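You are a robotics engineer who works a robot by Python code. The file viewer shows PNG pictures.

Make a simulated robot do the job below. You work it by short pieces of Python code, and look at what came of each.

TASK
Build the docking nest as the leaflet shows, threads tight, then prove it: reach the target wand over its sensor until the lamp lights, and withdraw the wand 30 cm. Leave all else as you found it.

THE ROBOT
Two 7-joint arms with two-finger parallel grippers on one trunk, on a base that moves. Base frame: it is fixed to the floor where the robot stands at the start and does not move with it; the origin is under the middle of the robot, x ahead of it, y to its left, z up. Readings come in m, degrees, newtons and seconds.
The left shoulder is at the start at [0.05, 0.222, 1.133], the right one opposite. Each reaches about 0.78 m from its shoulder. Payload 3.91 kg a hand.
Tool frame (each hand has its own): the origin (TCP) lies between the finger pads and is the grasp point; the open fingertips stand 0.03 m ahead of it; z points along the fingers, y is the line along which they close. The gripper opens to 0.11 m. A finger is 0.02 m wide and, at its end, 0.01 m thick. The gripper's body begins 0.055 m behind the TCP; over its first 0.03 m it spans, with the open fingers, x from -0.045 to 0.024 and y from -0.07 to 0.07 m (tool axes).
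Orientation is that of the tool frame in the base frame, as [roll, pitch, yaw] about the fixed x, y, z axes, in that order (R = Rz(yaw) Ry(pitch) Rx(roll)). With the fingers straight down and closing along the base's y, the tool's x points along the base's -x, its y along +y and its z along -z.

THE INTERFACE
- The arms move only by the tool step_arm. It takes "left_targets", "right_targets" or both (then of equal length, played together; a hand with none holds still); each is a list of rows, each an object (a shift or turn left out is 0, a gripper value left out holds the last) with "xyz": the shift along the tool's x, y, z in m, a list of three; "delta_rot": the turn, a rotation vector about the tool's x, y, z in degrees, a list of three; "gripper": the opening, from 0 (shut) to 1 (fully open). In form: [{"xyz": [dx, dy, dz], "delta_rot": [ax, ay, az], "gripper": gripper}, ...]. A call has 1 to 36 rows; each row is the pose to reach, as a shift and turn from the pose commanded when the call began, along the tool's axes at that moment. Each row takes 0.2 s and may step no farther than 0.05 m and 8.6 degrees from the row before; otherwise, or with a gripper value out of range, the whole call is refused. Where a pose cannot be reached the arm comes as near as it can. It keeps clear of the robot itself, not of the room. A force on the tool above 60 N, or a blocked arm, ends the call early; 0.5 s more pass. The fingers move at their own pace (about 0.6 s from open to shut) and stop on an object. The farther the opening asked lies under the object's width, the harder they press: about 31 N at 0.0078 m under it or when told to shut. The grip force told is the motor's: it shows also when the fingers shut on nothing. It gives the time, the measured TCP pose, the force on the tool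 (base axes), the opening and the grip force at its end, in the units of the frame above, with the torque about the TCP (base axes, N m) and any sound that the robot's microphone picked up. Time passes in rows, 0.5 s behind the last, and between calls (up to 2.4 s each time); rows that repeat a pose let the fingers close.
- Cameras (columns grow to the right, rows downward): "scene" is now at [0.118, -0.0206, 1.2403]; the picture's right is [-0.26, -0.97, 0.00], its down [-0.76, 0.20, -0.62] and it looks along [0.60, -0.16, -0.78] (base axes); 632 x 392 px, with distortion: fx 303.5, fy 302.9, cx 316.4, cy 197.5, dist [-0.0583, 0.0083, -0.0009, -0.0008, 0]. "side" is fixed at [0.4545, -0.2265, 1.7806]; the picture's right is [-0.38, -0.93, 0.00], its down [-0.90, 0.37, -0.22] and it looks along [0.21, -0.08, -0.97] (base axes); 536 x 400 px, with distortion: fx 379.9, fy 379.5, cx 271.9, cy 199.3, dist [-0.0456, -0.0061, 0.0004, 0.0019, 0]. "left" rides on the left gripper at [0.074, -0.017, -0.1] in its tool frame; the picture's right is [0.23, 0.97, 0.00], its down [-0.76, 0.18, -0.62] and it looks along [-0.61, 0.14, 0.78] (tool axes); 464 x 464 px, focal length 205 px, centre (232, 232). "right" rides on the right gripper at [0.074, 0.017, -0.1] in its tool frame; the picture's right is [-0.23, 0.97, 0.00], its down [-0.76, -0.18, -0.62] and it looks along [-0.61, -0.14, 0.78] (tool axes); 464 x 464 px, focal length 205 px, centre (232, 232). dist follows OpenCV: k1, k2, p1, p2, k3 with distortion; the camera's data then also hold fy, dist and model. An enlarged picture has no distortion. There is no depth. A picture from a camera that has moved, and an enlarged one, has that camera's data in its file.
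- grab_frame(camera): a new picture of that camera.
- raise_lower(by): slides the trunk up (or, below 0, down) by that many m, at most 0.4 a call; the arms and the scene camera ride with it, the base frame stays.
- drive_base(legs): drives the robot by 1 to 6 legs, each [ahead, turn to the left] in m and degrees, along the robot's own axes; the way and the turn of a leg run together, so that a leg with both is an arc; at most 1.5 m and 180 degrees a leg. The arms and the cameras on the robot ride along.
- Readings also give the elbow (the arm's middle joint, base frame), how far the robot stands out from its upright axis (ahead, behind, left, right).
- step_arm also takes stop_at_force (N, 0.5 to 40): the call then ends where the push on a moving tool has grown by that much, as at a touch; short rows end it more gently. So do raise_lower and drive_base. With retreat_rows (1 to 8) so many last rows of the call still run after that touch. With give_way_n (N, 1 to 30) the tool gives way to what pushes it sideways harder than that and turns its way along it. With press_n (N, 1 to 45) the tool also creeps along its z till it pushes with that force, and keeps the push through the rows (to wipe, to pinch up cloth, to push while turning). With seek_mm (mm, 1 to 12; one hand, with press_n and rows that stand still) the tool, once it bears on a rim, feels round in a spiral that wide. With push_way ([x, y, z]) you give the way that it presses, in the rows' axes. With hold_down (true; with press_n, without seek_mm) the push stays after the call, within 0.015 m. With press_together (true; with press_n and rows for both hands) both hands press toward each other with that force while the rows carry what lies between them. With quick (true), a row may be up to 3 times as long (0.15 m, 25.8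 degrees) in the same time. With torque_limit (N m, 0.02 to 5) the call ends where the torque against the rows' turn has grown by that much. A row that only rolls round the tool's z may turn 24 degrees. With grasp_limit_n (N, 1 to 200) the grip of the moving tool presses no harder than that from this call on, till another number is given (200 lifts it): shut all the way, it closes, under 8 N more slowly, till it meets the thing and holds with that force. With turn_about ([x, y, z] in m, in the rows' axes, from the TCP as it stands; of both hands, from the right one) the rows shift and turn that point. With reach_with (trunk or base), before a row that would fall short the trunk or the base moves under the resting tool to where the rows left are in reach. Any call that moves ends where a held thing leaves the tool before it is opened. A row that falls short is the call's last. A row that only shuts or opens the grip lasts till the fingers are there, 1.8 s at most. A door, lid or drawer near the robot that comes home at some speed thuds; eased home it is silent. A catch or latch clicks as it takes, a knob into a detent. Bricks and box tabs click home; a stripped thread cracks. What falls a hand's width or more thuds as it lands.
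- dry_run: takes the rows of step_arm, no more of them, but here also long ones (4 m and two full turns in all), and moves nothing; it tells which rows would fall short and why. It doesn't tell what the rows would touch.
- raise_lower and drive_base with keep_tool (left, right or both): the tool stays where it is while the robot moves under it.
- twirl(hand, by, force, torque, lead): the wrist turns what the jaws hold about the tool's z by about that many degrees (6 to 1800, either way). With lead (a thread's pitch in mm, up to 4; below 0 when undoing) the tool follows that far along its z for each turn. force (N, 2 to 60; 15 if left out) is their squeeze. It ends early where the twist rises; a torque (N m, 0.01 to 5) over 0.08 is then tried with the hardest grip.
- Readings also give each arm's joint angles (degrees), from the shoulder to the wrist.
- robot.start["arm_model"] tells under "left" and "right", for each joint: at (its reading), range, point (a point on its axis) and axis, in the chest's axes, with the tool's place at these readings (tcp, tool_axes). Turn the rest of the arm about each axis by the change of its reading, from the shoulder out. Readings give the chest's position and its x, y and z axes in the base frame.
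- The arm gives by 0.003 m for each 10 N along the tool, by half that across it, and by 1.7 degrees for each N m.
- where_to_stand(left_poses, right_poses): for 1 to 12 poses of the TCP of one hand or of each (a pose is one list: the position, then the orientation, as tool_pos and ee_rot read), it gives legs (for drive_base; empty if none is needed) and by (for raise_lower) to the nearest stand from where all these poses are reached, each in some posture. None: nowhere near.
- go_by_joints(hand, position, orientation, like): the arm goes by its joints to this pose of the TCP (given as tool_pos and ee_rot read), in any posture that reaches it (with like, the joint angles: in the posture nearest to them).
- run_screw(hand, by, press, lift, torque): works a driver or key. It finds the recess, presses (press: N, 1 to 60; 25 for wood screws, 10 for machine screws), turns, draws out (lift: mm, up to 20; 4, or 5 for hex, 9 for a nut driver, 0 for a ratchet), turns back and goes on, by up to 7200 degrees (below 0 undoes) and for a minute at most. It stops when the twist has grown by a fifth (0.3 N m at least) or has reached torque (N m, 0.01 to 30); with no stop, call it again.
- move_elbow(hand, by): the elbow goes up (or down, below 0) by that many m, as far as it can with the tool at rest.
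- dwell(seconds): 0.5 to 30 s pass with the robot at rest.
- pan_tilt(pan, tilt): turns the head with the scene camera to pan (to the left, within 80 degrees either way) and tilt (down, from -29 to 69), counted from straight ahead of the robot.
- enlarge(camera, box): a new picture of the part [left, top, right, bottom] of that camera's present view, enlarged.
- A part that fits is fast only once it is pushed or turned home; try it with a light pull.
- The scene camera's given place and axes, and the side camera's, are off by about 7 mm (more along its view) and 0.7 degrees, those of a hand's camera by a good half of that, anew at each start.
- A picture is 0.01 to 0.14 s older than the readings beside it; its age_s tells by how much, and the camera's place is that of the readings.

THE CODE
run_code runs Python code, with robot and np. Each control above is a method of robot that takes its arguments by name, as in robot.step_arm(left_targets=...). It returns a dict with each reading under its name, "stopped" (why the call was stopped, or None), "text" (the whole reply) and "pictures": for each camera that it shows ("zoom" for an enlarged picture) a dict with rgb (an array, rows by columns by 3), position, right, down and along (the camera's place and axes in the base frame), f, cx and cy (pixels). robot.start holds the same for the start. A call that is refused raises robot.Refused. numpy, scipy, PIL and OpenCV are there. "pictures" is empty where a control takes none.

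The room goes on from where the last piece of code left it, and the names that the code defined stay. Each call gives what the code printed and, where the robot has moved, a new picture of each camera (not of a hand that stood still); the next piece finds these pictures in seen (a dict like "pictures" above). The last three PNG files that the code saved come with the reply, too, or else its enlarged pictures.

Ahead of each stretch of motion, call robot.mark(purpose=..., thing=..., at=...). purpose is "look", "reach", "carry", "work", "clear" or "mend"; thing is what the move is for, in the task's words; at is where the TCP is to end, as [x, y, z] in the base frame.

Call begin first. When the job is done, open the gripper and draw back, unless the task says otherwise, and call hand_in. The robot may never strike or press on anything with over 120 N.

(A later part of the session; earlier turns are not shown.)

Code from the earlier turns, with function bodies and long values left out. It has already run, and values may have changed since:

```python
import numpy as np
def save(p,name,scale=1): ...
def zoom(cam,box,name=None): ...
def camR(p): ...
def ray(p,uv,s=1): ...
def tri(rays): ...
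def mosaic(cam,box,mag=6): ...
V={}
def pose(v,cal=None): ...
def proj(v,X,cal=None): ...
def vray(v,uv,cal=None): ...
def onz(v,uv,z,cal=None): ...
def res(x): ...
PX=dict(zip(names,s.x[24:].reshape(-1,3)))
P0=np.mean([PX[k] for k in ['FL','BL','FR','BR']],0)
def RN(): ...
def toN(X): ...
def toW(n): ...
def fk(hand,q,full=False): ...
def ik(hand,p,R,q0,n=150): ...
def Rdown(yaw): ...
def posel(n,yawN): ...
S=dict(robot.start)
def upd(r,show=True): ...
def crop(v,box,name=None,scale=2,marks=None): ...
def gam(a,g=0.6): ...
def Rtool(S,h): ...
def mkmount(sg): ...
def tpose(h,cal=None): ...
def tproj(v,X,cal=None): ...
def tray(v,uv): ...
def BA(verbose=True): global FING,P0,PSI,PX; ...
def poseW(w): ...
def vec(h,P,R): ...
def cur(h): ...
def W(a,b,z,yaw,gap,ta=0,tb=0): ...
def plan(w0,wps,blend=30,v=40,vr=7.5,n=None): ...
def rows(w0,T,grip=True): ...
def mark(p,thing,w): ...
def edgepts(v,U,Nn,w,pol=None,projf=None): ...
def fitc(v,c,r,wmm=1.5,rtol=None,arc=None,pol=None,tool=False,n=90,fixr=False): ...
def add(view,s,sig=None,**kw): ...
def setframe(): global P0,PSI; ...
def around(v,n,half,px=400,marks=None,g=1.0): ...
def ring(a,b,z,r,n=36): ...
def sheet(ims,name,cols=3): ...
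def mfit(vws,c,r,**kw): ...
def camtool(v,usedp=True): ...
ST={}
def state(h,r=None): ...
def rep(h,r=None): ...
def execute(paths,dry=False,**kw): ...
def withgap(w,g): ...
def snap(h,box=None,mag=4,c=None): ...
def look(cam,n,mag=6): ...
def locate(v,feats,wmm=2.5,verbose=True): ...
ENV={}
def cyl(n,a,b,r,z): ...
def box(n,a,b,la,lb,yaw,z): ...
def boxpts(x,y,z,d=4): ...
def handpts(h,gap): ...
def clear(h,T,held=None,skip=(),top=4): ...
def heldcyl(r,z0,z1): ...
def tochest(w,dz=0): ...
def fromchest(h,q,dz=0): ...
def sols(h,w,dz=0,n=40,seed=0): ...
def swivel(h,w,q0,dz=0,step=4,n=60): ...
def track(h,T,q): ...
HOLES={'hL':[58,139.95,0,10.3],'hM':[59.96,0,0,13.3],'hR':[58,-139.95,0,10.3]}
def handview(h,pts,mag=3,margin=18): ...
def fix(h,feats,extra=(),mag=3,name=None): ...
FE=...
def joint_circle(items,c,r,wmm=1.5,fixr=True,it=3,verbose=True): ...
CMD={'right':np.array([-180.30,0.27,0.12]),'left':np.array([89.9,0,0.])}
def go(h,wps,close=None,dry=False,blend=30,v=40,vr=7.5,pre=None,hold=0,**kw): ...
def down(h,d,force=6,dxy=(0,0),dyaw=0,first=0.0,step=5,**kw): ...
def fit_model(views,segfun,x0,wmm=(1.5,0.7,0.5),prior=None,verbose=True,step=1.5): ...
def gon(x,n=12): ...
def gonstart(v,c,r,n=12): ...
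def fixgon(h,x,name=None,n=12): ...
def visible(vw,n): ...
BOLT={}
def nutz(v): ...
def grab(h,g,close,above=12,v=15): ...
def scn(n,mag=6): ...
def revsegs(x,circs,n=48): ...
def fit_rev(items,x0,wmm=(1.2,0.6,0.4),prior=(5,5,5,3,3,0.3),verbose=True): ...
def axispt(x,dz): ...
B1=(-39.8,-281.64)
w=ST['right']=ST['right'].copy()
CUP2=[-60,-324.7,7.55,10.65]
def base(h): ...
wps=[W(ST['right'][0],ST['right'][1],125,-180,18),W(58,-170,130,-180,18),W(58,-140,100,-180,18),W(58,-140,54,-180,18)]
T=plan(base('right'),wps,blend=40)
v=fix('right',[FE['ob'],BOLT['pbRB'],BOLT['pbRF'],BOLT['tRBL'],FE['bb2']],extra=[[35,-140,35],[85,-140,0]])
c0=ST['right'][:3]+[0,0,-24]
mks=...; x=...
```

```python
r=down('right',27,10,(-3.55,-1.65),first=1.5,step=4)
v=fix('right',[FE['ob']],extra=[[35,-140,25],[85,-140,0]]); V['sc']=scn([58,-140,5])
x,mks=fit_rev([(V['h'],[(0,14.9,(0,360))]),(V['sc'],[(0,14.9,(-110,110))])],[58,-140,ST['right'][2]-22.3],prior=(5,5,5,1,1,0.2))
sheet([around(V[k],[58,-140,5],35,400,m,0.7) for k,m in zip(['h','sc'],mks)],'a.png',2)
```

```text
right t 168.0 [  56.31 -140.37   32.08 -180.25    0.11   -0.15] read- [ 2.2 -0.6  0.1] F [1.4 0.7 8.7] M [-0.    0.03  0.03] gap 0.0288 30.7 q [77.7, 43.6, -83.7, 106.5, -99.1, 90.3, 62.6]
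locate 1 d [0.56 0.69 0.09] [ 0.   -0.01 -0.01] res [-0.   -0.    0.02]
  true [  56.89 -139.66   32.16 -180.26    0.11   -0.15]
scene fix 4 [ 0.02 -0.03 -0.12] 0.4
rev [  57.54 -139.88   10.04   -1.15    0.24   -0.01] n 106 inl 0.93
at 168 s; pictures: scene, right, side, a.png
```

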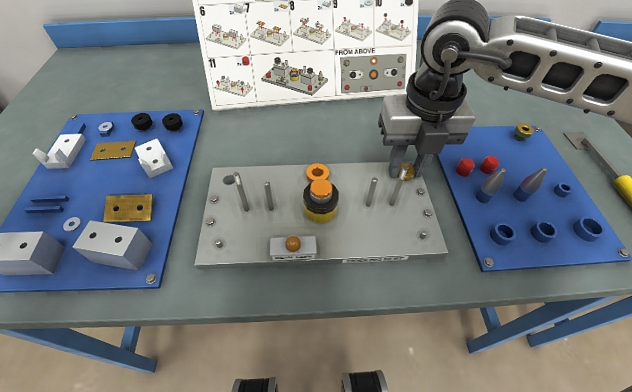

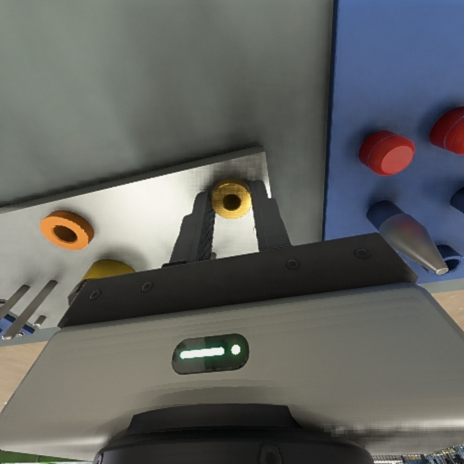

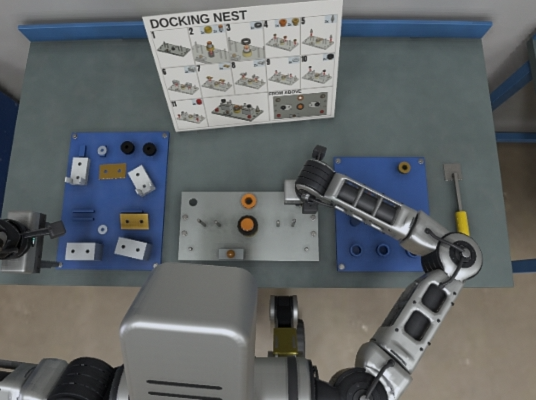

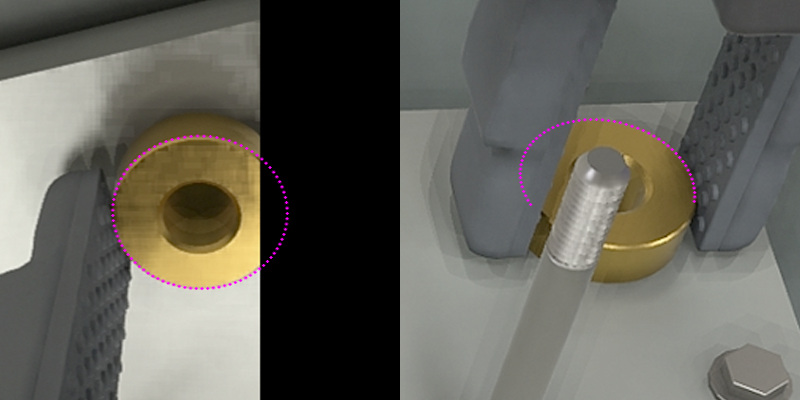

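```python
print(toN(onz(V['left1'],np.array([[210,1128],[1538,1296]]),P0[2]-0.012)))
sd=dict(robot.start['pictures']['side']); sd['cam']='side'
print(toN(onz(sd,np.array([[175,131],[334,116]]),P0[2]-0.012)))
for zz in (0.2,0.25,0.3): print(toN(onz(sd,np.array([[142,16],[343,-1]]),P0[2]+zz)).round(0))
box('leaflet',275,-15,40,420,-5,280)
cyl('bb1',58,-140,15,10); FE['bR']=[58,-139.95,10,14.85]
B2=(144.69,-387.35); w=ST['right']
wps=[W(w[0]+2,w[1],105,-180,40),W(*B2,105,-180,44),W(*B2,60,-180,44)]
clear('right',plan(withgap(w,40),wps,blend=35),skip=('bb1','plate'))
mark('reach','brass bush',W(*B2,39,0,0))
r=go('right',wps,pre=40,blend=35)
v=fix('right',[FE['bb2'],BOLT['tRBR'],BOLT['tRBL']],mag=4); sheet([around(v,[*B2,16],40,400,ring(*FE['bb2']),0.7)],'a.png',1)
```

```text
[[ 290.9334 -220.6842  -12.    ]
 [ 250.2556  198.2474  -12.    ]]
[[ 251.7727  198.6776  -12.    ]
 [ 293.8174 -219.8892  -12.    ]]
[[ 432.  226.  200.]
 [ 473. -213.  200.]]
[[ 393.  206.  250.]
 [ 431. -203.  250.]]
[[ 354.  186.  300.]
 [ 389. -193.  300.]]
clear: [(('finger', 'bb2'), 15.5), (('body', 'studR'), 18.1), (('finger', 'pbBR'), 21.4), (('finger', 'table'), 28.1)]
right t 171.7 [ 142.47 -389.44   58.69 -180.08    0.04    0.03] read- [ 0.2 -0.3 -1. ] F [ 0.2  0.4 -0.9] M [ 0.   -0.01  0.03] gap 0.0435 0.0 q [79.8, 57.1, -77.8, 70.7, -96.4, 91.6, 13.2]
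locate 3 d [ 0.76 -0.48 -0.18] [-0.06  0.01  0.02] res [ 0.07 -0.07  0.03 -0.08  0.04 -0.14  0.    0.03 -0.11]
  true [ 143.25 -390.07   58.48 -180.05   -0.02    0.02]
at 172 s; pictures: scene, right, side, a.png
```

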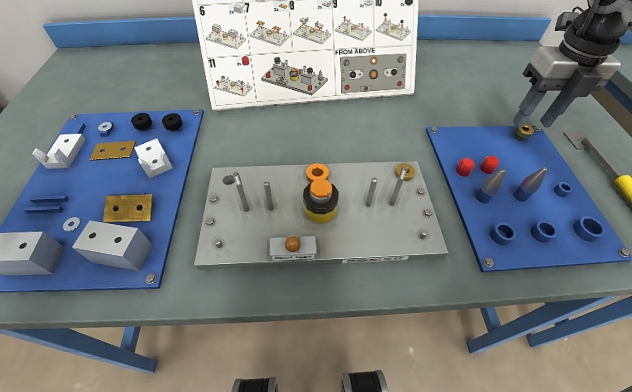

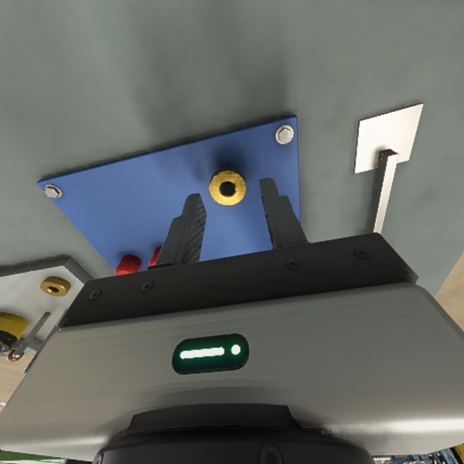

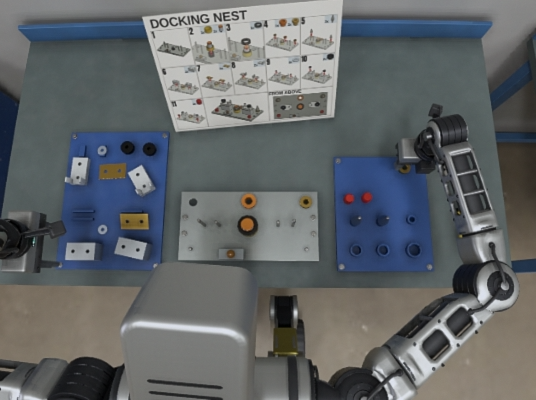

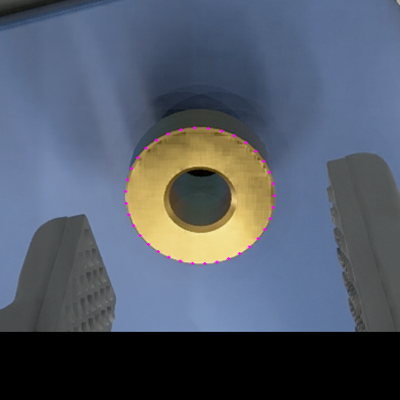

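```python
box('leaflet',290,-11,40,420,5.5,280)
r=grab('right',W(*B2,39.7,-180,42),18,above=10)
assert 0.027<S['right_finger_gap']<0.032
ENV.pop('bb2')
wps=[W(ST['right'][0],ST['right'][1],105,-180,18),W(75,-100,115,-180,18),W(58,140,105,-180,18),W(58,140,55,-180,18)]
T=plan(base('right'),wps,blend=35); clear('right',np.array([withgap(x,29) for x in T]),np.vstack([heldcyl(15,23,33),heldcyl(10,33,47)]),skip=('trayR','table'),top=6)
mark('carry','brass bush',W(58,140,33,0,0))
r=go('right',wps,blend=35)
LF={n:np.r_[toN(PX[n]),4.38] for n in ['b1h1','b1h2','b2h1','b2h2','r1h1','r1h2','r2h1','r2h2','sBh1','sBh2']}
v=fix('right',[FE['ob'],FE['bR'],LF['r2h1'],LF['r2h2'],LF['sBh2'],BOLT['pbLB']],extra=[[35,140,35],[85,140,0]])
c0=ST['right'][:3]+[0,0,-23]; V['sc']=scn(c0-[0,0,15])
x,mks=fit_rev([(V['h'],[(0,14.9,(0,360)),(-10,14.9,(-60,50))]),(V['sc'],[(0,14.9,(0,360)),(-10,14.9,(150,250))])],c0,wmm=(2,1,0.5,0.4))
print(axispt(x,-24)); sheet([around(V[k],c0-[0,0,15],35,500,np.vstack([m,ring(*HOLES['hL'])]),0.7) for k,m in zip(['h','sc'],mks)],'a.png',2)
```

```text
right t 173.2 [ 144.61 -386.42   38.56 -180.07   -0.05    0.03] read- [ 0.7 -0.1  1.5] F [-0.6  0.2  0.2] M [-0.02  0.    0.03] gap 0.029 30.7 q [80.4, 56.7, -82.0, 70.3, -94.9, 88.3, 13.5]
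   >> None {'left_mean force': [-0.18, -0.03, 0.3], 'right_mean force': [0.11, -0.12, -0.05]}
clear: [(('held', 'plate'), 8.0), (('finger', 'plate'), 25.0), (('held', 'pbBL'), 25.3), (('finger', 'pbBL'), 29.0), (('body', 'studL'), 30.4), (('held', 'studL'), 41.2)]
right t 177.2 [  61.28  140.14   54.67 -179.99    0.1     0.  ] read- [-0.6  0.8  1.5] F [-0.2 -0.2 -1.6] M [ 0.02 -0.    0.02] gap 0.029 31.0 q [83.4, -8.2, -86.4, 68.2, -97.7, 91.8, 76.2]
locate 4 d [-0.44  0.93  1.79] [-0.17  0.17  0.04] res [-0.09  0.19  0.15  0.02  0.06 -0.01  0.1   0.11 -0.01 -0.03 -0.36 -0.06]
  true [  60.65  140.6    56.52 -179.95   -0.13    0.1 ]
scene fix 4 [ 0.02 -0.06 -0.13] 0.5
rev [ 60.86 140.54  32.96   0.17   1.44  -0.18] n 223 inl 0.85
[ 60.2592 140.6147   8.9637]
at 177 s; pictures: scene, right, side, a.png
```

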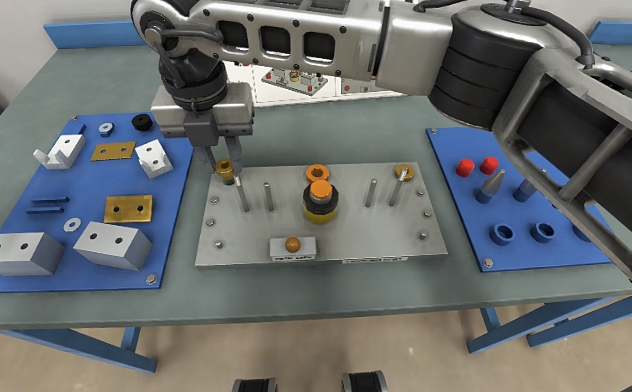

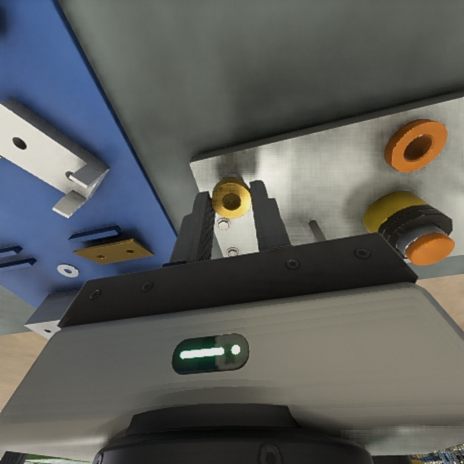

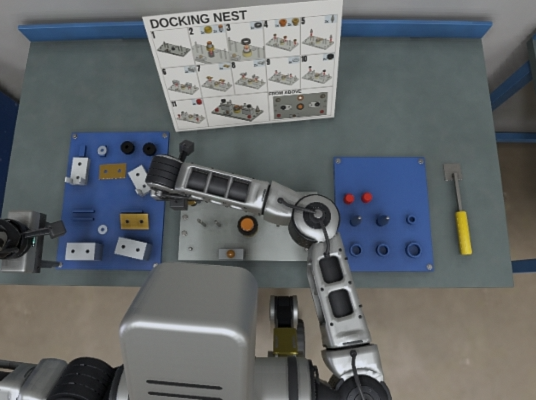

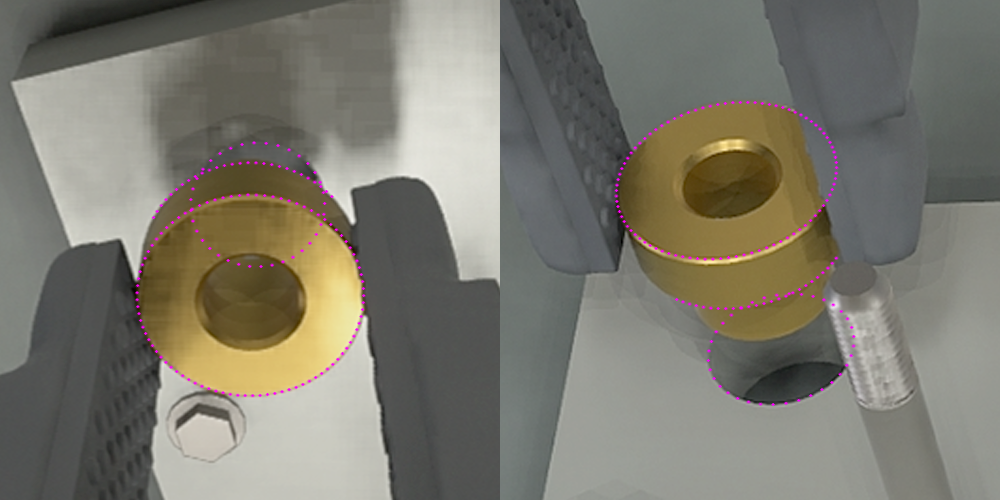

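```python
r=down('right',29.5,10,(-2.5,-0.6),first=2.5,step=4)
v=fix('right',[FE['ob'],LF['r2h1'],LF['r2h2'],BOLT['pbLB']],extra=[[35,140,25],[85,140,0]]); V['sc']=scn([58,140,5])
x,mks=fit_rev([(V['h'],[(0,14.9,(0,360))]),(V['sc'],[(0,14.9,(-50,190))])],[58,140,ST['right'][2]-23.5],prior=(5,5,5,1,1,0.2))
sheet([around(V[k],[58,140,5],35,400,m,0.7) for k,m in zip(['h','sc'],mks)],'a.png',2)
mk=np.vstack([ring(10,-259.8,59,3),ring(10,-259.8,24,12),ring(10,-259.8,12,12),ring(10,-259.8,12,10),ring(10,-259.8,-8,10)])
sheet([around(V[k],[10,-259.8,25],45,500,mk,0.7) for k in ['scene0','scene1','right0']],'b.png')
```

```text
right t 179.6 [  57.48  138.36   31.36 -179.96   -0.09   -0.03] read- [1.6 1.6 2.2] F [ 0.5 -0.2  0.3] M [-0.01 -0.02 -0.04] gap 0.029 30.2 q [81.2, -8.0, -88.2, 68.3, -99.1, 89.6, 76.3]
   >> stopped in row 8 (right hand): the force on the tool changed by as much as was asked; the commanded pose now lies on the row's line, as far along as the tool got {'stopped in row 8 (right hand)': "the force on the tool changed by as much as was asked; the commanded pose now lies on the row's line, as far along as the tool got"}
locate 2 d [0.86 1.47 2.43] [ 0.06 -0.02  0.08] res [-0.07  0.04  0.15  0.07 -0.05  0.43]
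  true [  58.32  139.85   33.81 -179.88   -0.03   -0.03]
scene fix 4 [-0.02 -0.04 -0.07] 0.4
rev [ 58.03 139.84  10.22  -0.42  -0.3   -0.16] n 148 inl 0.9
at 180 s; pictures: scene, right, side, a.png, b.png
```

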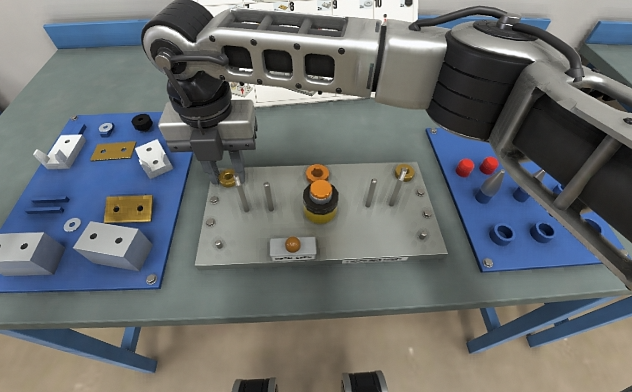

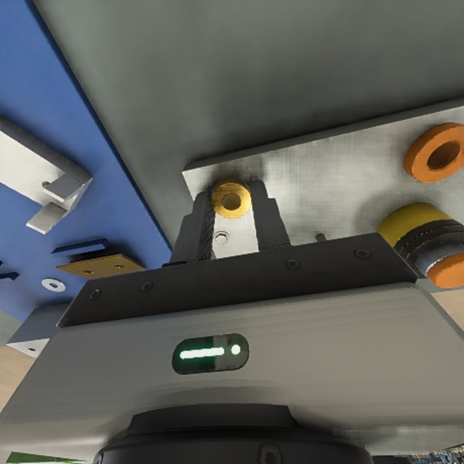

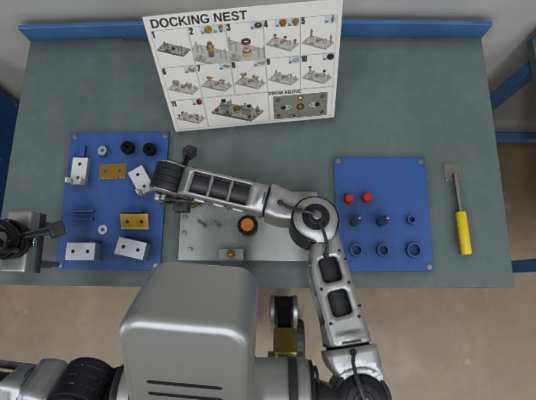

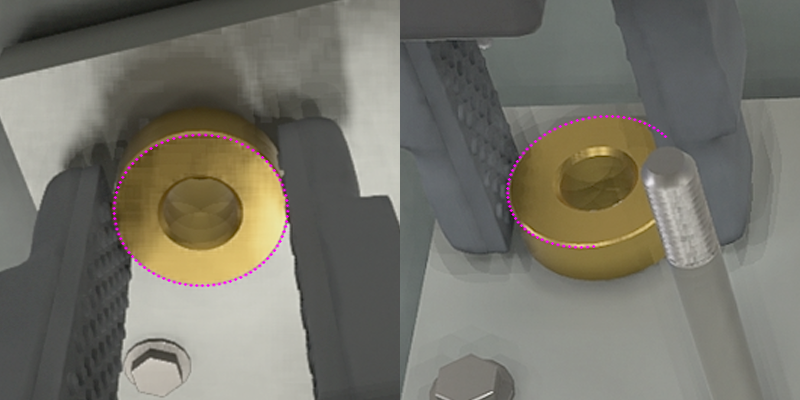

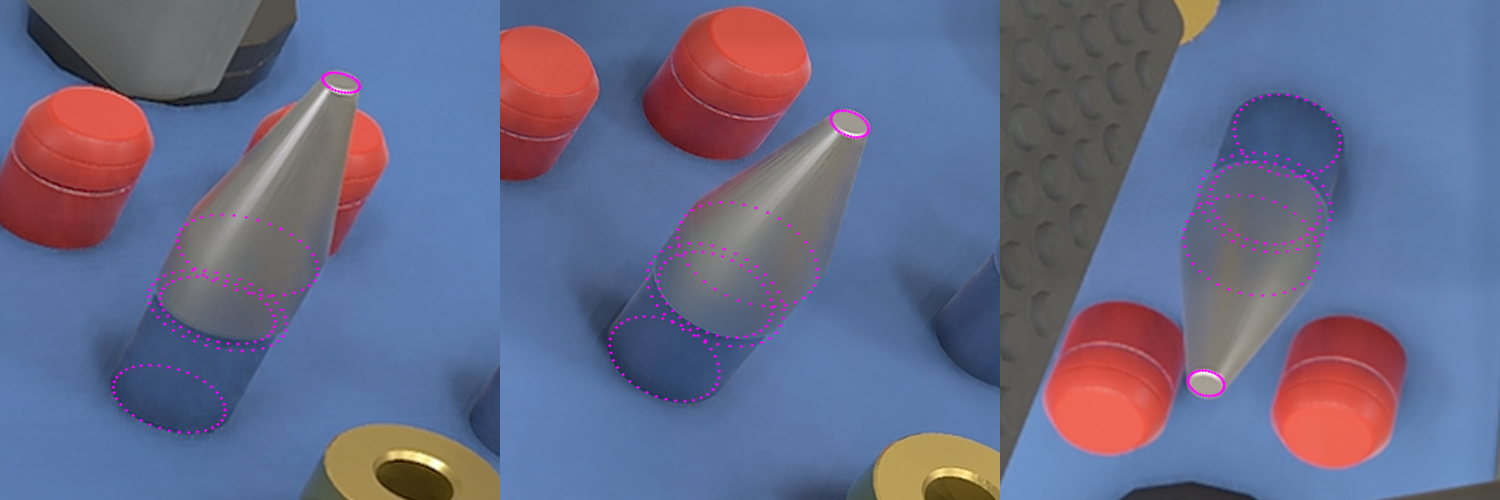

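```python
PIN={}
for n,b in (('pin1',-259.8),('pin2',-324.7)):
    t=joint_circle([(V[k],None) for k in ['side0','scene0','scene1','right1']],[10,b,58.7],3.1,wmm=0.8,fixr=False)
    s_=joint_circle([(V['scene0'],[(110,210)]),(V['scene1'],[(80,190)])]+([(V['right0'],[(130,250)])] if n=='pin1' else [(V['right2'],[(-80,30)])]),[10,b,14],12,wmm=1.0)
    PIN[n]=t
cyl('bb2',58,140,15,10); FE['bL']=[58,139.95,10.05,14.85]
w=ST['right']; P1=(10,-259.85)
wps=[W(w[0]+2,w[1],125,-180,40),W(60,-120,140,-180,38),W(*P1,130,-180,38),W(*P1,72,-180,38)]
clear('right',plan(withgap(w,40),wps,blend=35),skip=('bb2','plate'),top=6)
mark('reach','cone pin',W(*P1,47,0,0))
r=go('right',wps,pre=40,blend=35)
CUP1=[-59.9,-259.8,7.5,10.65]
v=fix('right',[PIN['pin1'],PIN['pin2'],CUP2,FE['bR'],BOLT['pbRB'],BOLT['pbRF'],BOLT['tRFL']],mag=3); sheet([around(v,[*P1,35],40,500,np.vstack([ring(*PIN['pin1']),ring(*P1,14,12)]),0.7)],'a.png',1)
```

```text
[   9.79 -259.65   59.59    2.99] rms 0.223 [1.0, 0.96, 0.98, 1.0]
[  10.06 -259.75   14.33   12.  ] rms 0.118 [1.0, 1.0, 1.0]
[   9.78 -324.59   59.64    2.94] rms 0.226 [1.0, 0.96, 0.92, 1.0]
[  10.02 -324.88   14.33   12.  ] rms 0.139 [1.0, 0.96, 0.93]
clear: [(('finger', 'pin1m'), 10.8), (('finger', 'pin1'), 13.8), (('finger', 'pin1t'), 14.8), (('body', 'studL'), 20.9), (('finger', 'pin2t'), 23.1), (('finger', 'pbBL'), 23.6)]
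right t 183.4 [   6.83 -260.37   70.12 -180.13   -0.18    0.26] read- [1.  0.1 1.4] F [ 0.4 -0.4 -0.1] M [-0.04  0.02 -0.01] gap 0.0379 0.0 q [76.7, 68.5, -76.8, 118.8, -93.7, 93.2, 49.9]
locate 7 d [0.6  0.77 1.31] [-0.04 -0.04  0.06] res [-0.03 -0.09 -0.26  0.07 -0.07 -0.16 -0.01 -0.08 -0.12 -0.27 -0.03 -0.13  0.05  0.15 -0.27  0.24 -0.11  0.41 -0.05  0.22 -0.11]
  true [   7.5  -259.71   71.36 -180.07   -0.2     0.21]
at 183 s; pictures: scene, right, side, a.png
```

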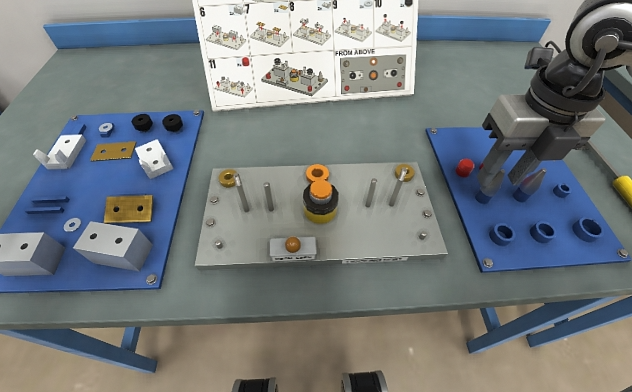

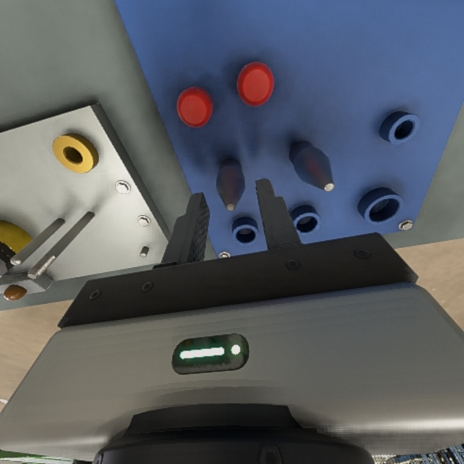

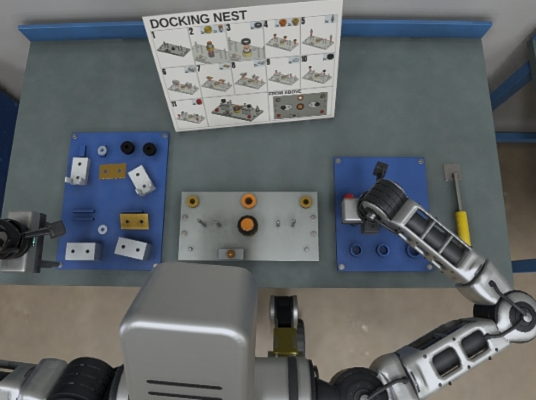

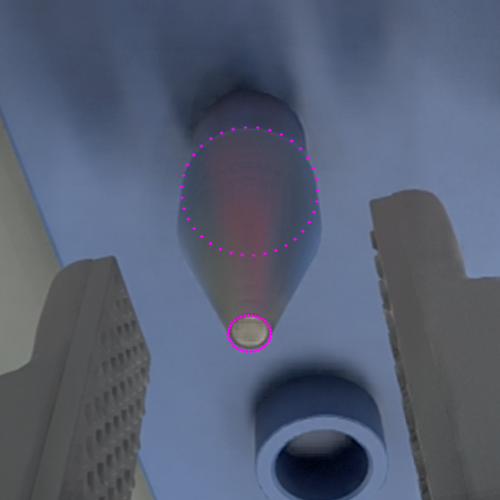

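```python
r=grab('right',W(*P1,47.3,-180,36),12,above=14)
assert 0.021<S['right_finger_gap']<0.026
for k in ('pin1','pin1m','pin1t'): ENV.pop(k)
cyl('pin1H',*P1,11,14)
wps=[W(ST['right'][0],ST['right'][1],140,-180,12),W(65,-130,140,-180,12),W(58,140,125,-180,12),W(58,140,73,-180,12)]
T=plan(base('right'),wps,blend=40); clear('right',np.array([withgap(x,23) for x in T]),np.vstack([heldcyl(12,0,33),heldcyl(6,33,55)]),skip=('trayR','table','pin1H'),top=6)
mark('carry','cone pin',W(58,140,43,0,0))
r=go('right',wps,blend=40)
v=fix('right',[FE['ob'],LF['r2h1'],LF['r2h2'],BOLT['pbLB'],BOLT['pbLF'],FE['bL']],extra=[[35,140,85],[85,140,0]])
c0=ST['right'][:3]+[0,0,-33]; V['sc']=scn(c0+[0,0,0])
PINH=lambda:[(V['h'],[(45.3,3,(0,360)),(0,12,(-60,50))]),(V['sc'],[(45.3,3,(0,360)),(0,12,(160,240) if ST['right'][1]>0 else (115,200))])]
x,mks=fit_rev(PINH(),c0,wmm=(2,1,0.5,0.4),prior=(5,5,5,3,3,0.05))
print(axispt(x,-20)); sheet([around(V[k],c0,50,600,np.vstack([m,ring(*FE['bL'])]),0.7) for k,m in zip(['h','sc'],mks)],'a.png',2)
```

```text
right t 185.0 [   9.09 -259.42   45.93 -180.1    -0.13    0.18] read- [ 2.1 -1.   1.9] F [-0.5 -1.   0. ] M [-0.08  0.01 -0.02] gap 0.023 30.9 q [73.9, 67.8, -78.3, 117.8, -96.7, 90.2, 49.6]
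   >> None {'left_mean force': [-0.16, 0.12, 0.44], 'right_mean force': [-0.1, -0.54, -0.06]}
clear: [(('held', 'bb2'), 8.0), (('held', 'plate'), 18.0), (('finger', 'pin2m'), 26.9), (('finger', 'pin2'), 29.3), (('finger', 'pin2t'), 30.7), (('held', 'pbBL'), 31.8)]
right t 188.6 [  61.84  138.44   73.12 -180.25   -0.     -0.01] read- [ 0.1 -0.5  1.5] F [-0.4  0.2 -1.2] M [ 0.03  0.05 -0.01] gap 0.023 31.1 q [84.4, -7.9, -85.0, 68.5, -97.3, 93.4, 76.2]
locate 6 d [-0.16  0.64  0.7 ] [-0.15  0.06  0.12] res [-0.1   0.19  0.12  0.11  0.12 -0.02  0.07 -0.06  0.07 -0.39 -0.1  -0.26  0.06 -0.1   0.02  0.25 -0.05 -0.13]
  true [  61.65  138.61   73.77 -180.13   -0.17   -0.01]
scene fix 4 [-0.05 -0.17  0.06] 0.4
rev [ 61.77 138.5   40.43   0.03  -0.55  -0.22] n 228 inl 0.81
[ 61.9664 138.5088  20.4268]
at 189 s; pictures: scene, right, side, a.png
```

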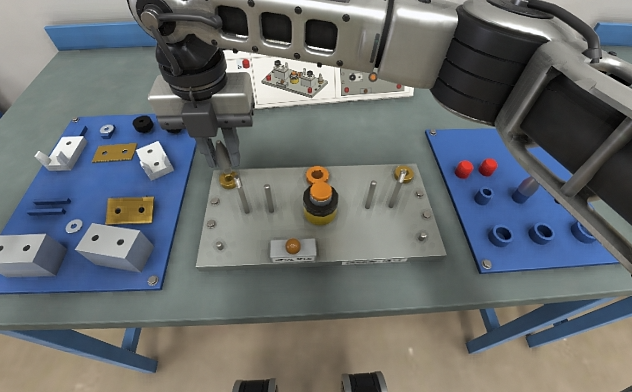

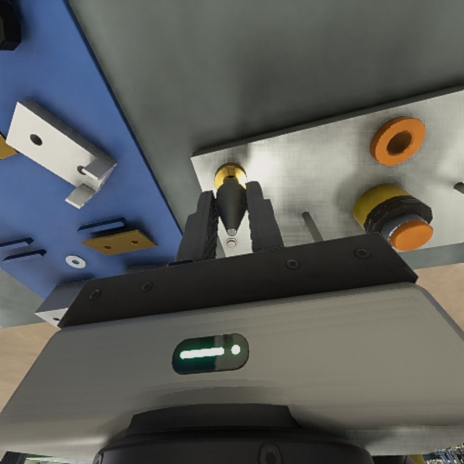

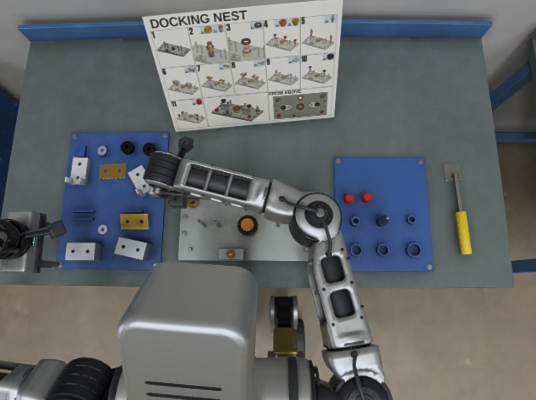

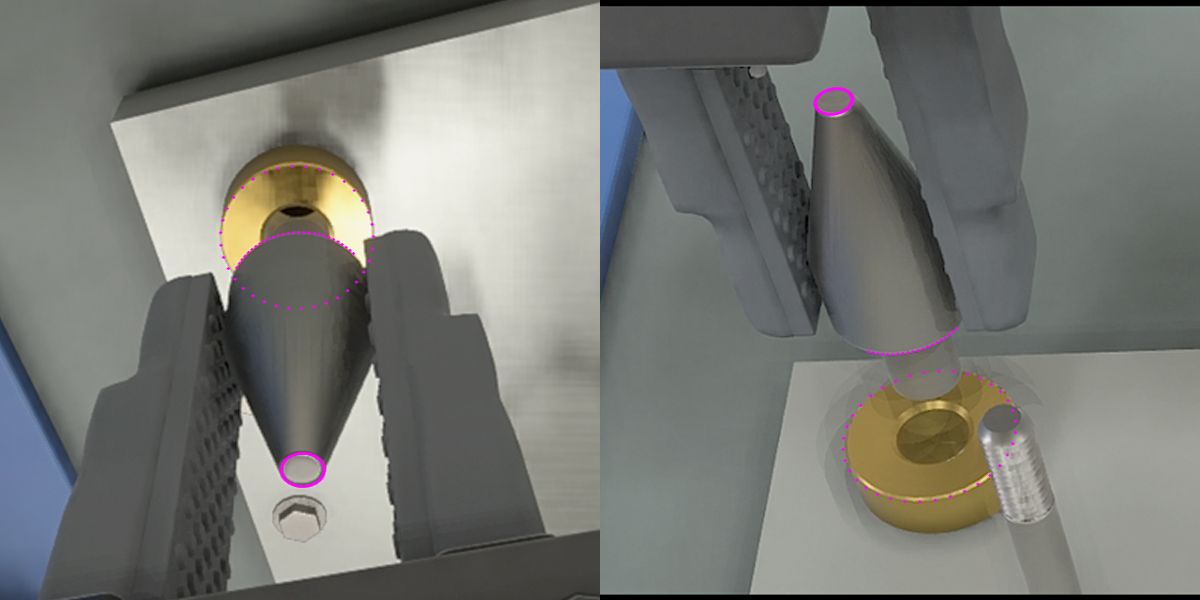

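```python
r=down('right',36,10,(-3.8,1.4),first=4,step=4)
v=fix('right',[FE['ob'],LF['r2h1'],LF['r2h2'],BOLT['pbLB'],BOLT['pbLF']],extra=[[35,140,55],[85,140,0]]); V['sc']=scn([58,140,20])
x,mks=fit_rev(PINH(),[58,140,ST['right'][2]-33.3],wmm=(2,1,0.5,0.4),prior=(5,5,5,3,3,0.05))
sheet([around(V[k],[58,140,20],45,500,m,0.7) for k,m in zip(['h','sc'],mks)],'a.png',2)
```

```text
right t 191.4 [  55.7   139.98   42.69 -180.05   -0.04   -0.02] read- [1.2 0.5 0.8] F [0.4 0.5 0. ] M [0.03 0.02 0.  ] gap 0.023 31.2 q [81.5, -8.1, -87.4, 68.4, -99.2, 90.5, 76.6]
   >> stopped in row 9 (right hand): the force on the tool changed by as much as was asked; the commanded pose now lies on the row's line, as far along as the tool got {'stopped in row 9 (right hand)': "the force on the tool changed by as much as was asked; the commanded pose now lies on the row's line, as far along as the tool got"}
locate 3 d [1.86 0.71 0.69] [-0.09  0.08 -0.05] res [-0.03  0.08  0.11 -0.    0.09  0.2   0.02 -0.16 -0.08]
  true [  57.51  140.53   43.4  -180.1    -0.15    0.01]
scene fix 4 [ 0.03 -0.11 -0.13] 0.5
rev [ 57.63 140.53   9.75   0.08  -0.85  -0.16] n 228 inl 0.81
at 191 s; pictures: scene, right, side, a.png
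```

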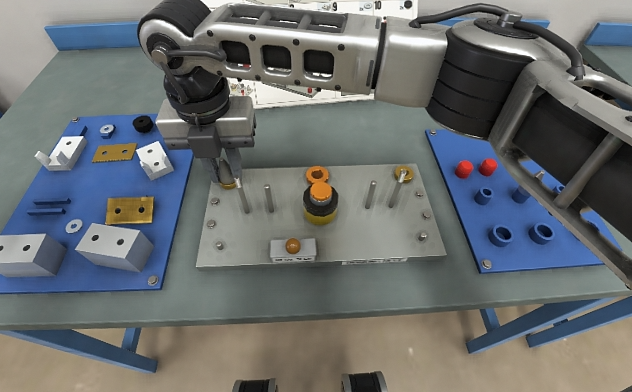

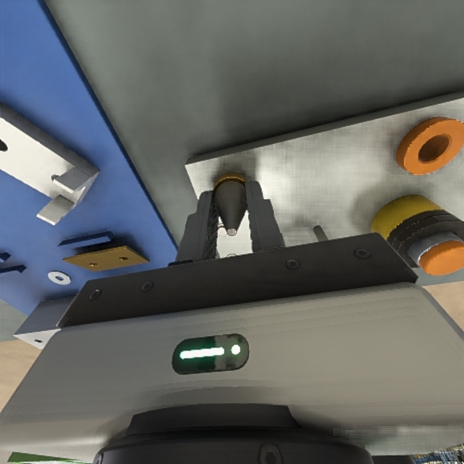

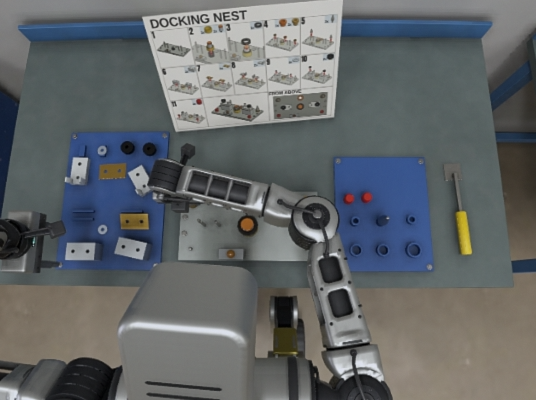

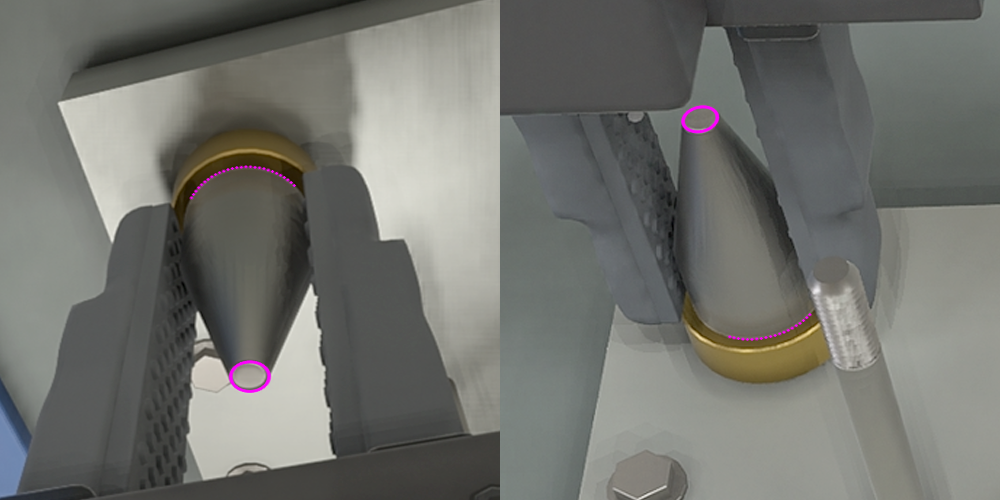

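```python
def pinenv(n,a,b,z0): cyl(n,a,b,12,z0+16); cyl(n+'m',a,b,8,z0+31); cyl(n+'t',a,b,4,z0+46)
pinenv('pinL',58,140,10)
w=ST['right']; P2=(10,-324.8)
wps=[W(w[0]+1,w[1],135,-180,36),W(60,-120,140,-180,38),W(*P2,130,-180,38),W(*P2,72,-180,38)]
clear('right',plan(withgap(w,36),wps,blend=35),skip=('bb2','plate','pinL','pin2','pin2m','pin2t'),top=4)
mark('reach','cone pin',W(*P2,47,0,0))
r=go('right',wps,pre=36,blend=35)
v=fix('right',[PIN['pin2'],CUP1,CUP2,FE['bR'],BOLT['pbRB'],BOLT['pbRF'],BOLT['tRFL'],BOLT['tRFR']],mag=3); sheet([around(v,[*P2,35],40,400,np.vstack([ring(*PIN['pin2']),ring(*P2,14,12)]),0.7)],'a.png',1)
```

```text
clear: [(('finger', 'pinLm'), 9.5), (('finger', 'pinLt'), 13.5), (('finger', 'pbBL'), 27.9), (('body', 'studL'), 29.2)]
right t 195.9 [   8.23 -324.88   70.69 -180.17   -0.24   -0.06] read- [-0.7  1.   1.2] F [ 0.1  0.2 -0.8] M [-0.02 -0.01 -0.02] gap 0.0367 0.2 q [77.4, 77.2, -79.2, 114.6, -93.3, 89.9, 37.5]
locate 6 d [-0.63  0.71  1.58] [-0.1  -0.04  0.06] res [-0.03 -0.05 -0.18  0.22 -0.09 -0.11 -0.31 -0.12  0.05  0.25 -0.16  0.39 -0.02  0.4   0.12 -0.1   0.02 -0.02]
  true [   7.71 -324.39   72.15 -180.11   -0.32   -0.13]
at 196 s; pictures: scene, right, side, a.png
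```

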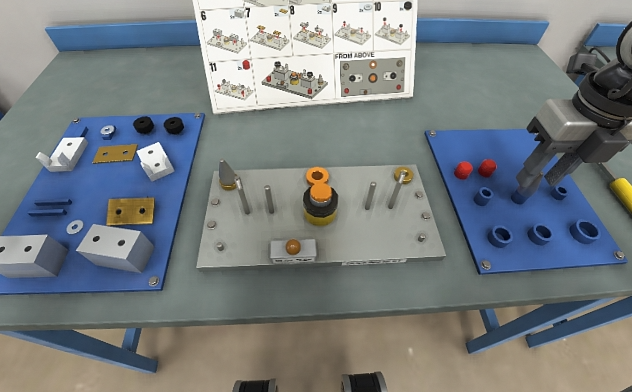

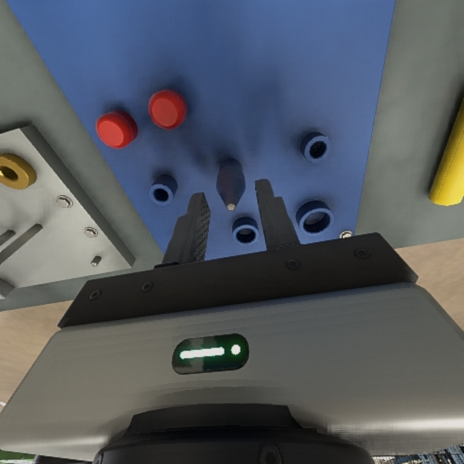

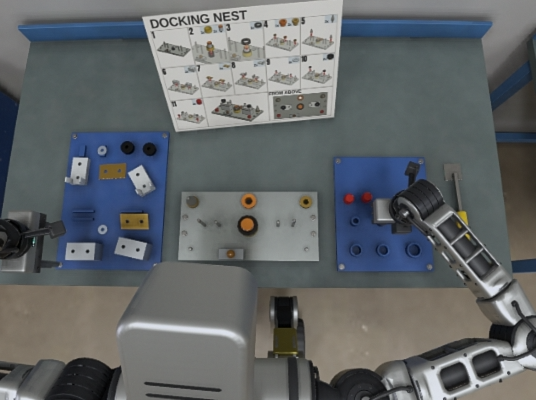

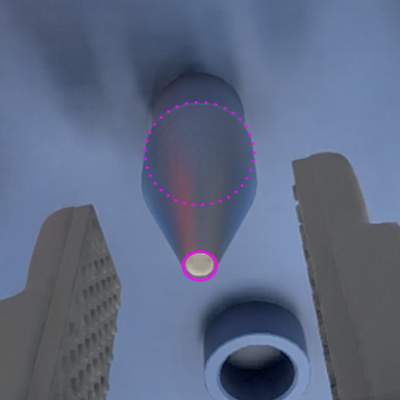

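```python
r=grab('right',W(*P2,47.3,-180,36),12,above=14)
assert 0.021<S['right_finger_gap']<0.026
for k in ('pin2','pin2m','pin2t'): ENV.pop(k)
cyl('pin2H',*P2,11,14)
wps=[W(ST['right'][0],ST['right'][1],120,-180,12),W(56,-141,120,-180,12),W(56,-141,72,-180,12)]
T=plan(base('right'),wps,blend=35); clear('right',np.array([withgap(x,23) for x in T]),np.vstack([heldcyl(12,0,33),heldcyl(6,33,55)]),skip=('trayR','table','pin2H'),top=6)
mark('carry','cone pin',W(58,-140,43,0,0))
r=go('right',wps,blend=35)
v=fix('right',[FE['ob'],BOLT['pbRB'],BOLT['pbRF'],FE['bR'],CUP1],extra=[[35,-140,85],[85,-140,0]])
c0=ST['right'][:3]+[0,0,-33]; V['sc']=scn(c0+[0,0,0])
x,mks=fit_rev(PINH(),c0,wmm=(2,1,0.5,0.4),prior=(5,5,5,3,3,0.05))
print(axispt(x,-20)); sheet([around(V[k],c0,50,600,np.vstack([m,ring(*FE['bR'])]),0.7) for k,m in zip(['h','sc'],mks)],'a.png',2)
```

```text
right t 197.5 [   8.17 -324.34   46.54 -180.14   -0.27    0.07] read- [ 1.8 -0.4 -0.2] F [-0.1 -0.2  0.8] M [0.03 0.02 0.01] gap 0.0229 30.9 q [74.5, 76.5, -80.7, 113.6, -95.7, 86.3, 37.3]
   >> None {'left_mean force': [0.13, -0.11, -0.3], 'right_mean force': [-0.02, -0.09, -0.27]}
clear: [(('held', 'bb1'), 7.0), (('held', 'plate'), 17.0), (('held', 'pbBR'), 29.4), (('finger', 'bb1'), 32.0), (('finger', 'pin1H'), 34.0), (('finger', 'studR'), 39.9)]
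right t 199.9 [  57.97 -140.83   72.86 -180.22   -0.33   -0.06] read- [ 0.1 -0.3  0.4] F [ 0.4 -0.3 -0.7] M [-0.01  0.03  0.01] gap 0.0229 31.3 q [82.0, 43.7, -82.6, 107.1, -95.0, 93.6, 63.2]
locate 2 d [-0.15  0.02  0.26] [0.   0.01 0.02] res [ 0.02  0.01  0.   -0.02 -0.01 -0.11]
  true [  57.8  -140.84   73.13 -180.2    -0.33   -0.05]
scene fix 4 [ 0.06 -0.11 -0.16] 0.4
rev [  58.53 -141.     40.4    -0.07   -0.45   -0.23] n 229 inl 0.84
[  58.6829 -141.0261   20.4027]
at 200 s; pictures: scene, right, side, a.png
```

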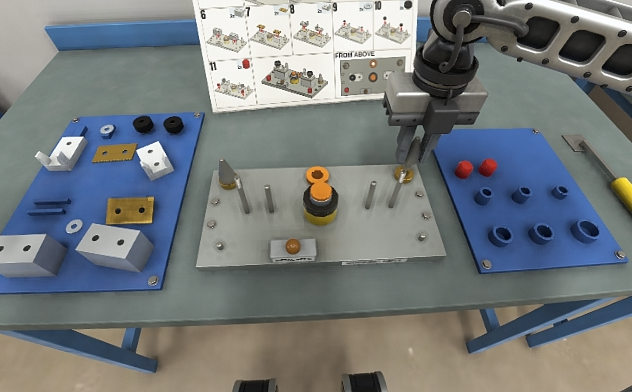

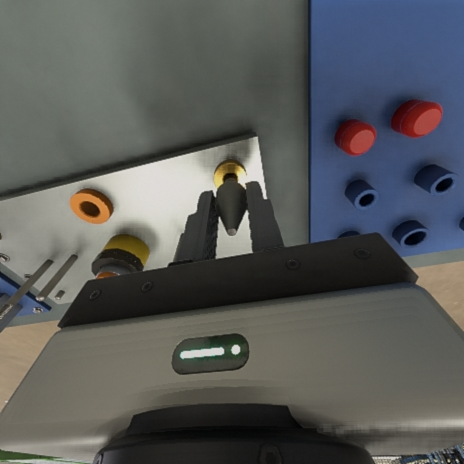

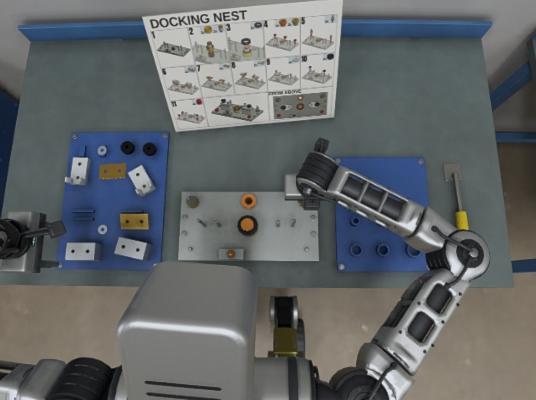

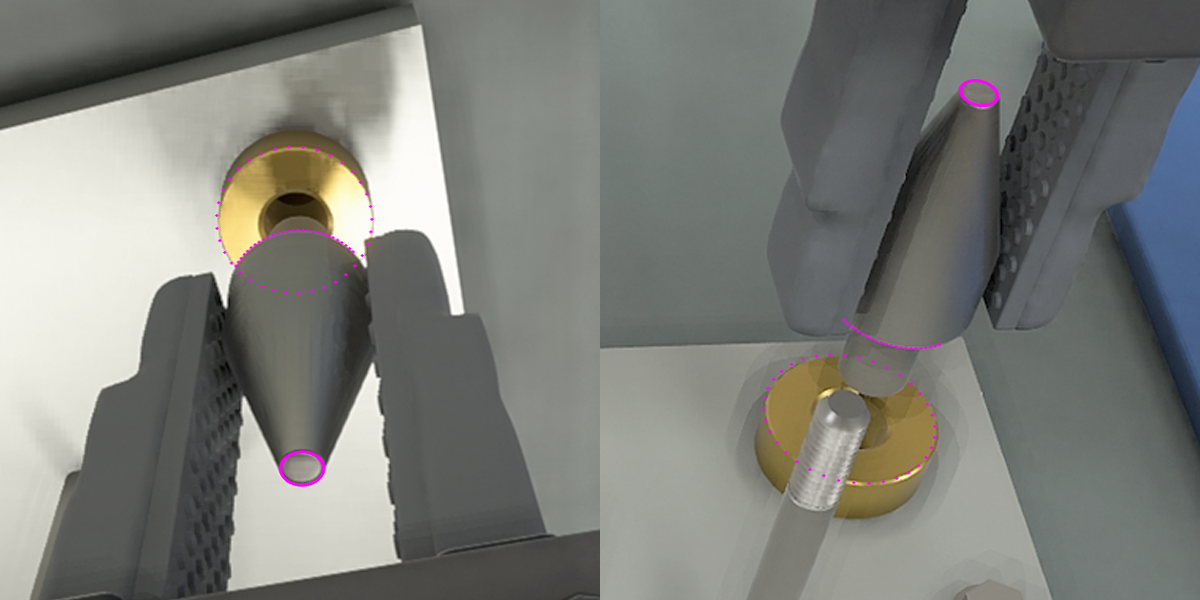

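```python
r=down('right',36,10,(-0.7,1.05),first=4,step=4)
v=fix('right',[FE['ob'],BOLT['pbRB'],BOLT['pbRF']],extra=[[35,-140,55],[85,-165,0]]); V['sc']=scn([58,-140,20])
x,mks=fit_rev(PINH(),[58,-140,ST['right'][2]-32.8],wmm=(2,1,0.5,0.4),prior=(5,5,5,3,3,0.05))
sheet([around(V[k],[58,-140,20],45,400,m,0.7) for k,m in zip(['h','sc'],mks)],'a.png',2)
def rect(x,la,lb):
    c,s=np.cos(np.radians(x[3])),np.sin(np.radians(x[3])); P=[np.array([x[0]+c*u-s*w_,x[1]+s*u+c*w_,x[2]]) for u,w_ in((la/2,lb/2),(-la/2,lb/2),(-la/2,-lb/2),(la/2,-lb/2))]
    return [(P[i],P[(i+1)%4]) for i in range(4)]
def pair(n1,n2):
    p,q=toN(PX[n1]),toN(PX[n2]); d=p-q; return np.r_[(p+q)/2,np.degrees(np.arctan2(d[1],d[0]))],np.linalg.norm(d)
for n,vs in (('b1',['side0','scene0','left0','left2']),('b2',['side0','scene0','scene1','left0']),('sB',['side0','scene1','left1','left2']),('r1',['side0','scene1','left1','left2']),('r2',['side0','scene1','left1'])):
    x0,d=pair(n+'h1',n+'h2'); print(n,x0.round(2),d.round(2))
    fit_model([V[k] for k in vs],lambda p:rect(p,p[4],p[5]),[*x0,69,39],wmm=(2.5,1.5,0.7,0.5))
```

```text
right t 202.5 [  57.19 -141.06   42.47 -180.14   -0.21    0.08] read- [1.1 1.1 0. ] F [0.3 0.6 0.4] M [0.01 0.02 0.01] gap 0.0229 30.8 q [78.7, 43.4, -84.3, 106.4, -98.5, 90.5, 62.9]
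   >> stopped in row 9 (right hand): the force on the tool changed by as much as was asked; the commanded pose now lies on the row's line, as far along as the tool got {'stopped in row 9 (right hand)': "the force on the tool changed by as much as was asked; the commanded pose now lies on the row's line, as far along as the tool got"}
locate 1 d [ 0.61  0.84 -0.15] [-0.   -0.01 -0.01] res [-0.   -0.01  0.04]
  true [  57.82 -140.21   42.31 -180.15   -0.21    0.07]
scene fix 4 [-0.07 -0.11 -0.07] 1.4
rev [  58.47 -140.31    9.87    0.24    0.32   -0.03] n 207 inl 0.83
b1 [-68.42 396.55  37.05  90.21] 35.92
[-68.35 396.6   36.93  90.27  69.79  39.95] n 576 inl 1.0
b2 [-60.42 275.25  37.06  78.32] 35.91
[-60.36 275.3   36.95  78.34  69.87  39.92] n 576 inl 1.0
sB [140.69 355.15  -5.01  92.94] 35.96
[140.73 355.19  -5.08  92.95  69.84  39.92] n 548 inl 1.0
r1 [139.13 439.29   5.88  -1.37] 35.9
[139.08 439.23   5.97  -1.2   70.05  39.94] n 553 inl 0.99
r2 [113.47 274.28   6.04  31.92] 35.96
[113.45 274.23   6.07  32.    69.96  39.97] n 395 inl 0.98
at 203 s; pictures: scene, right, side, a.png
```

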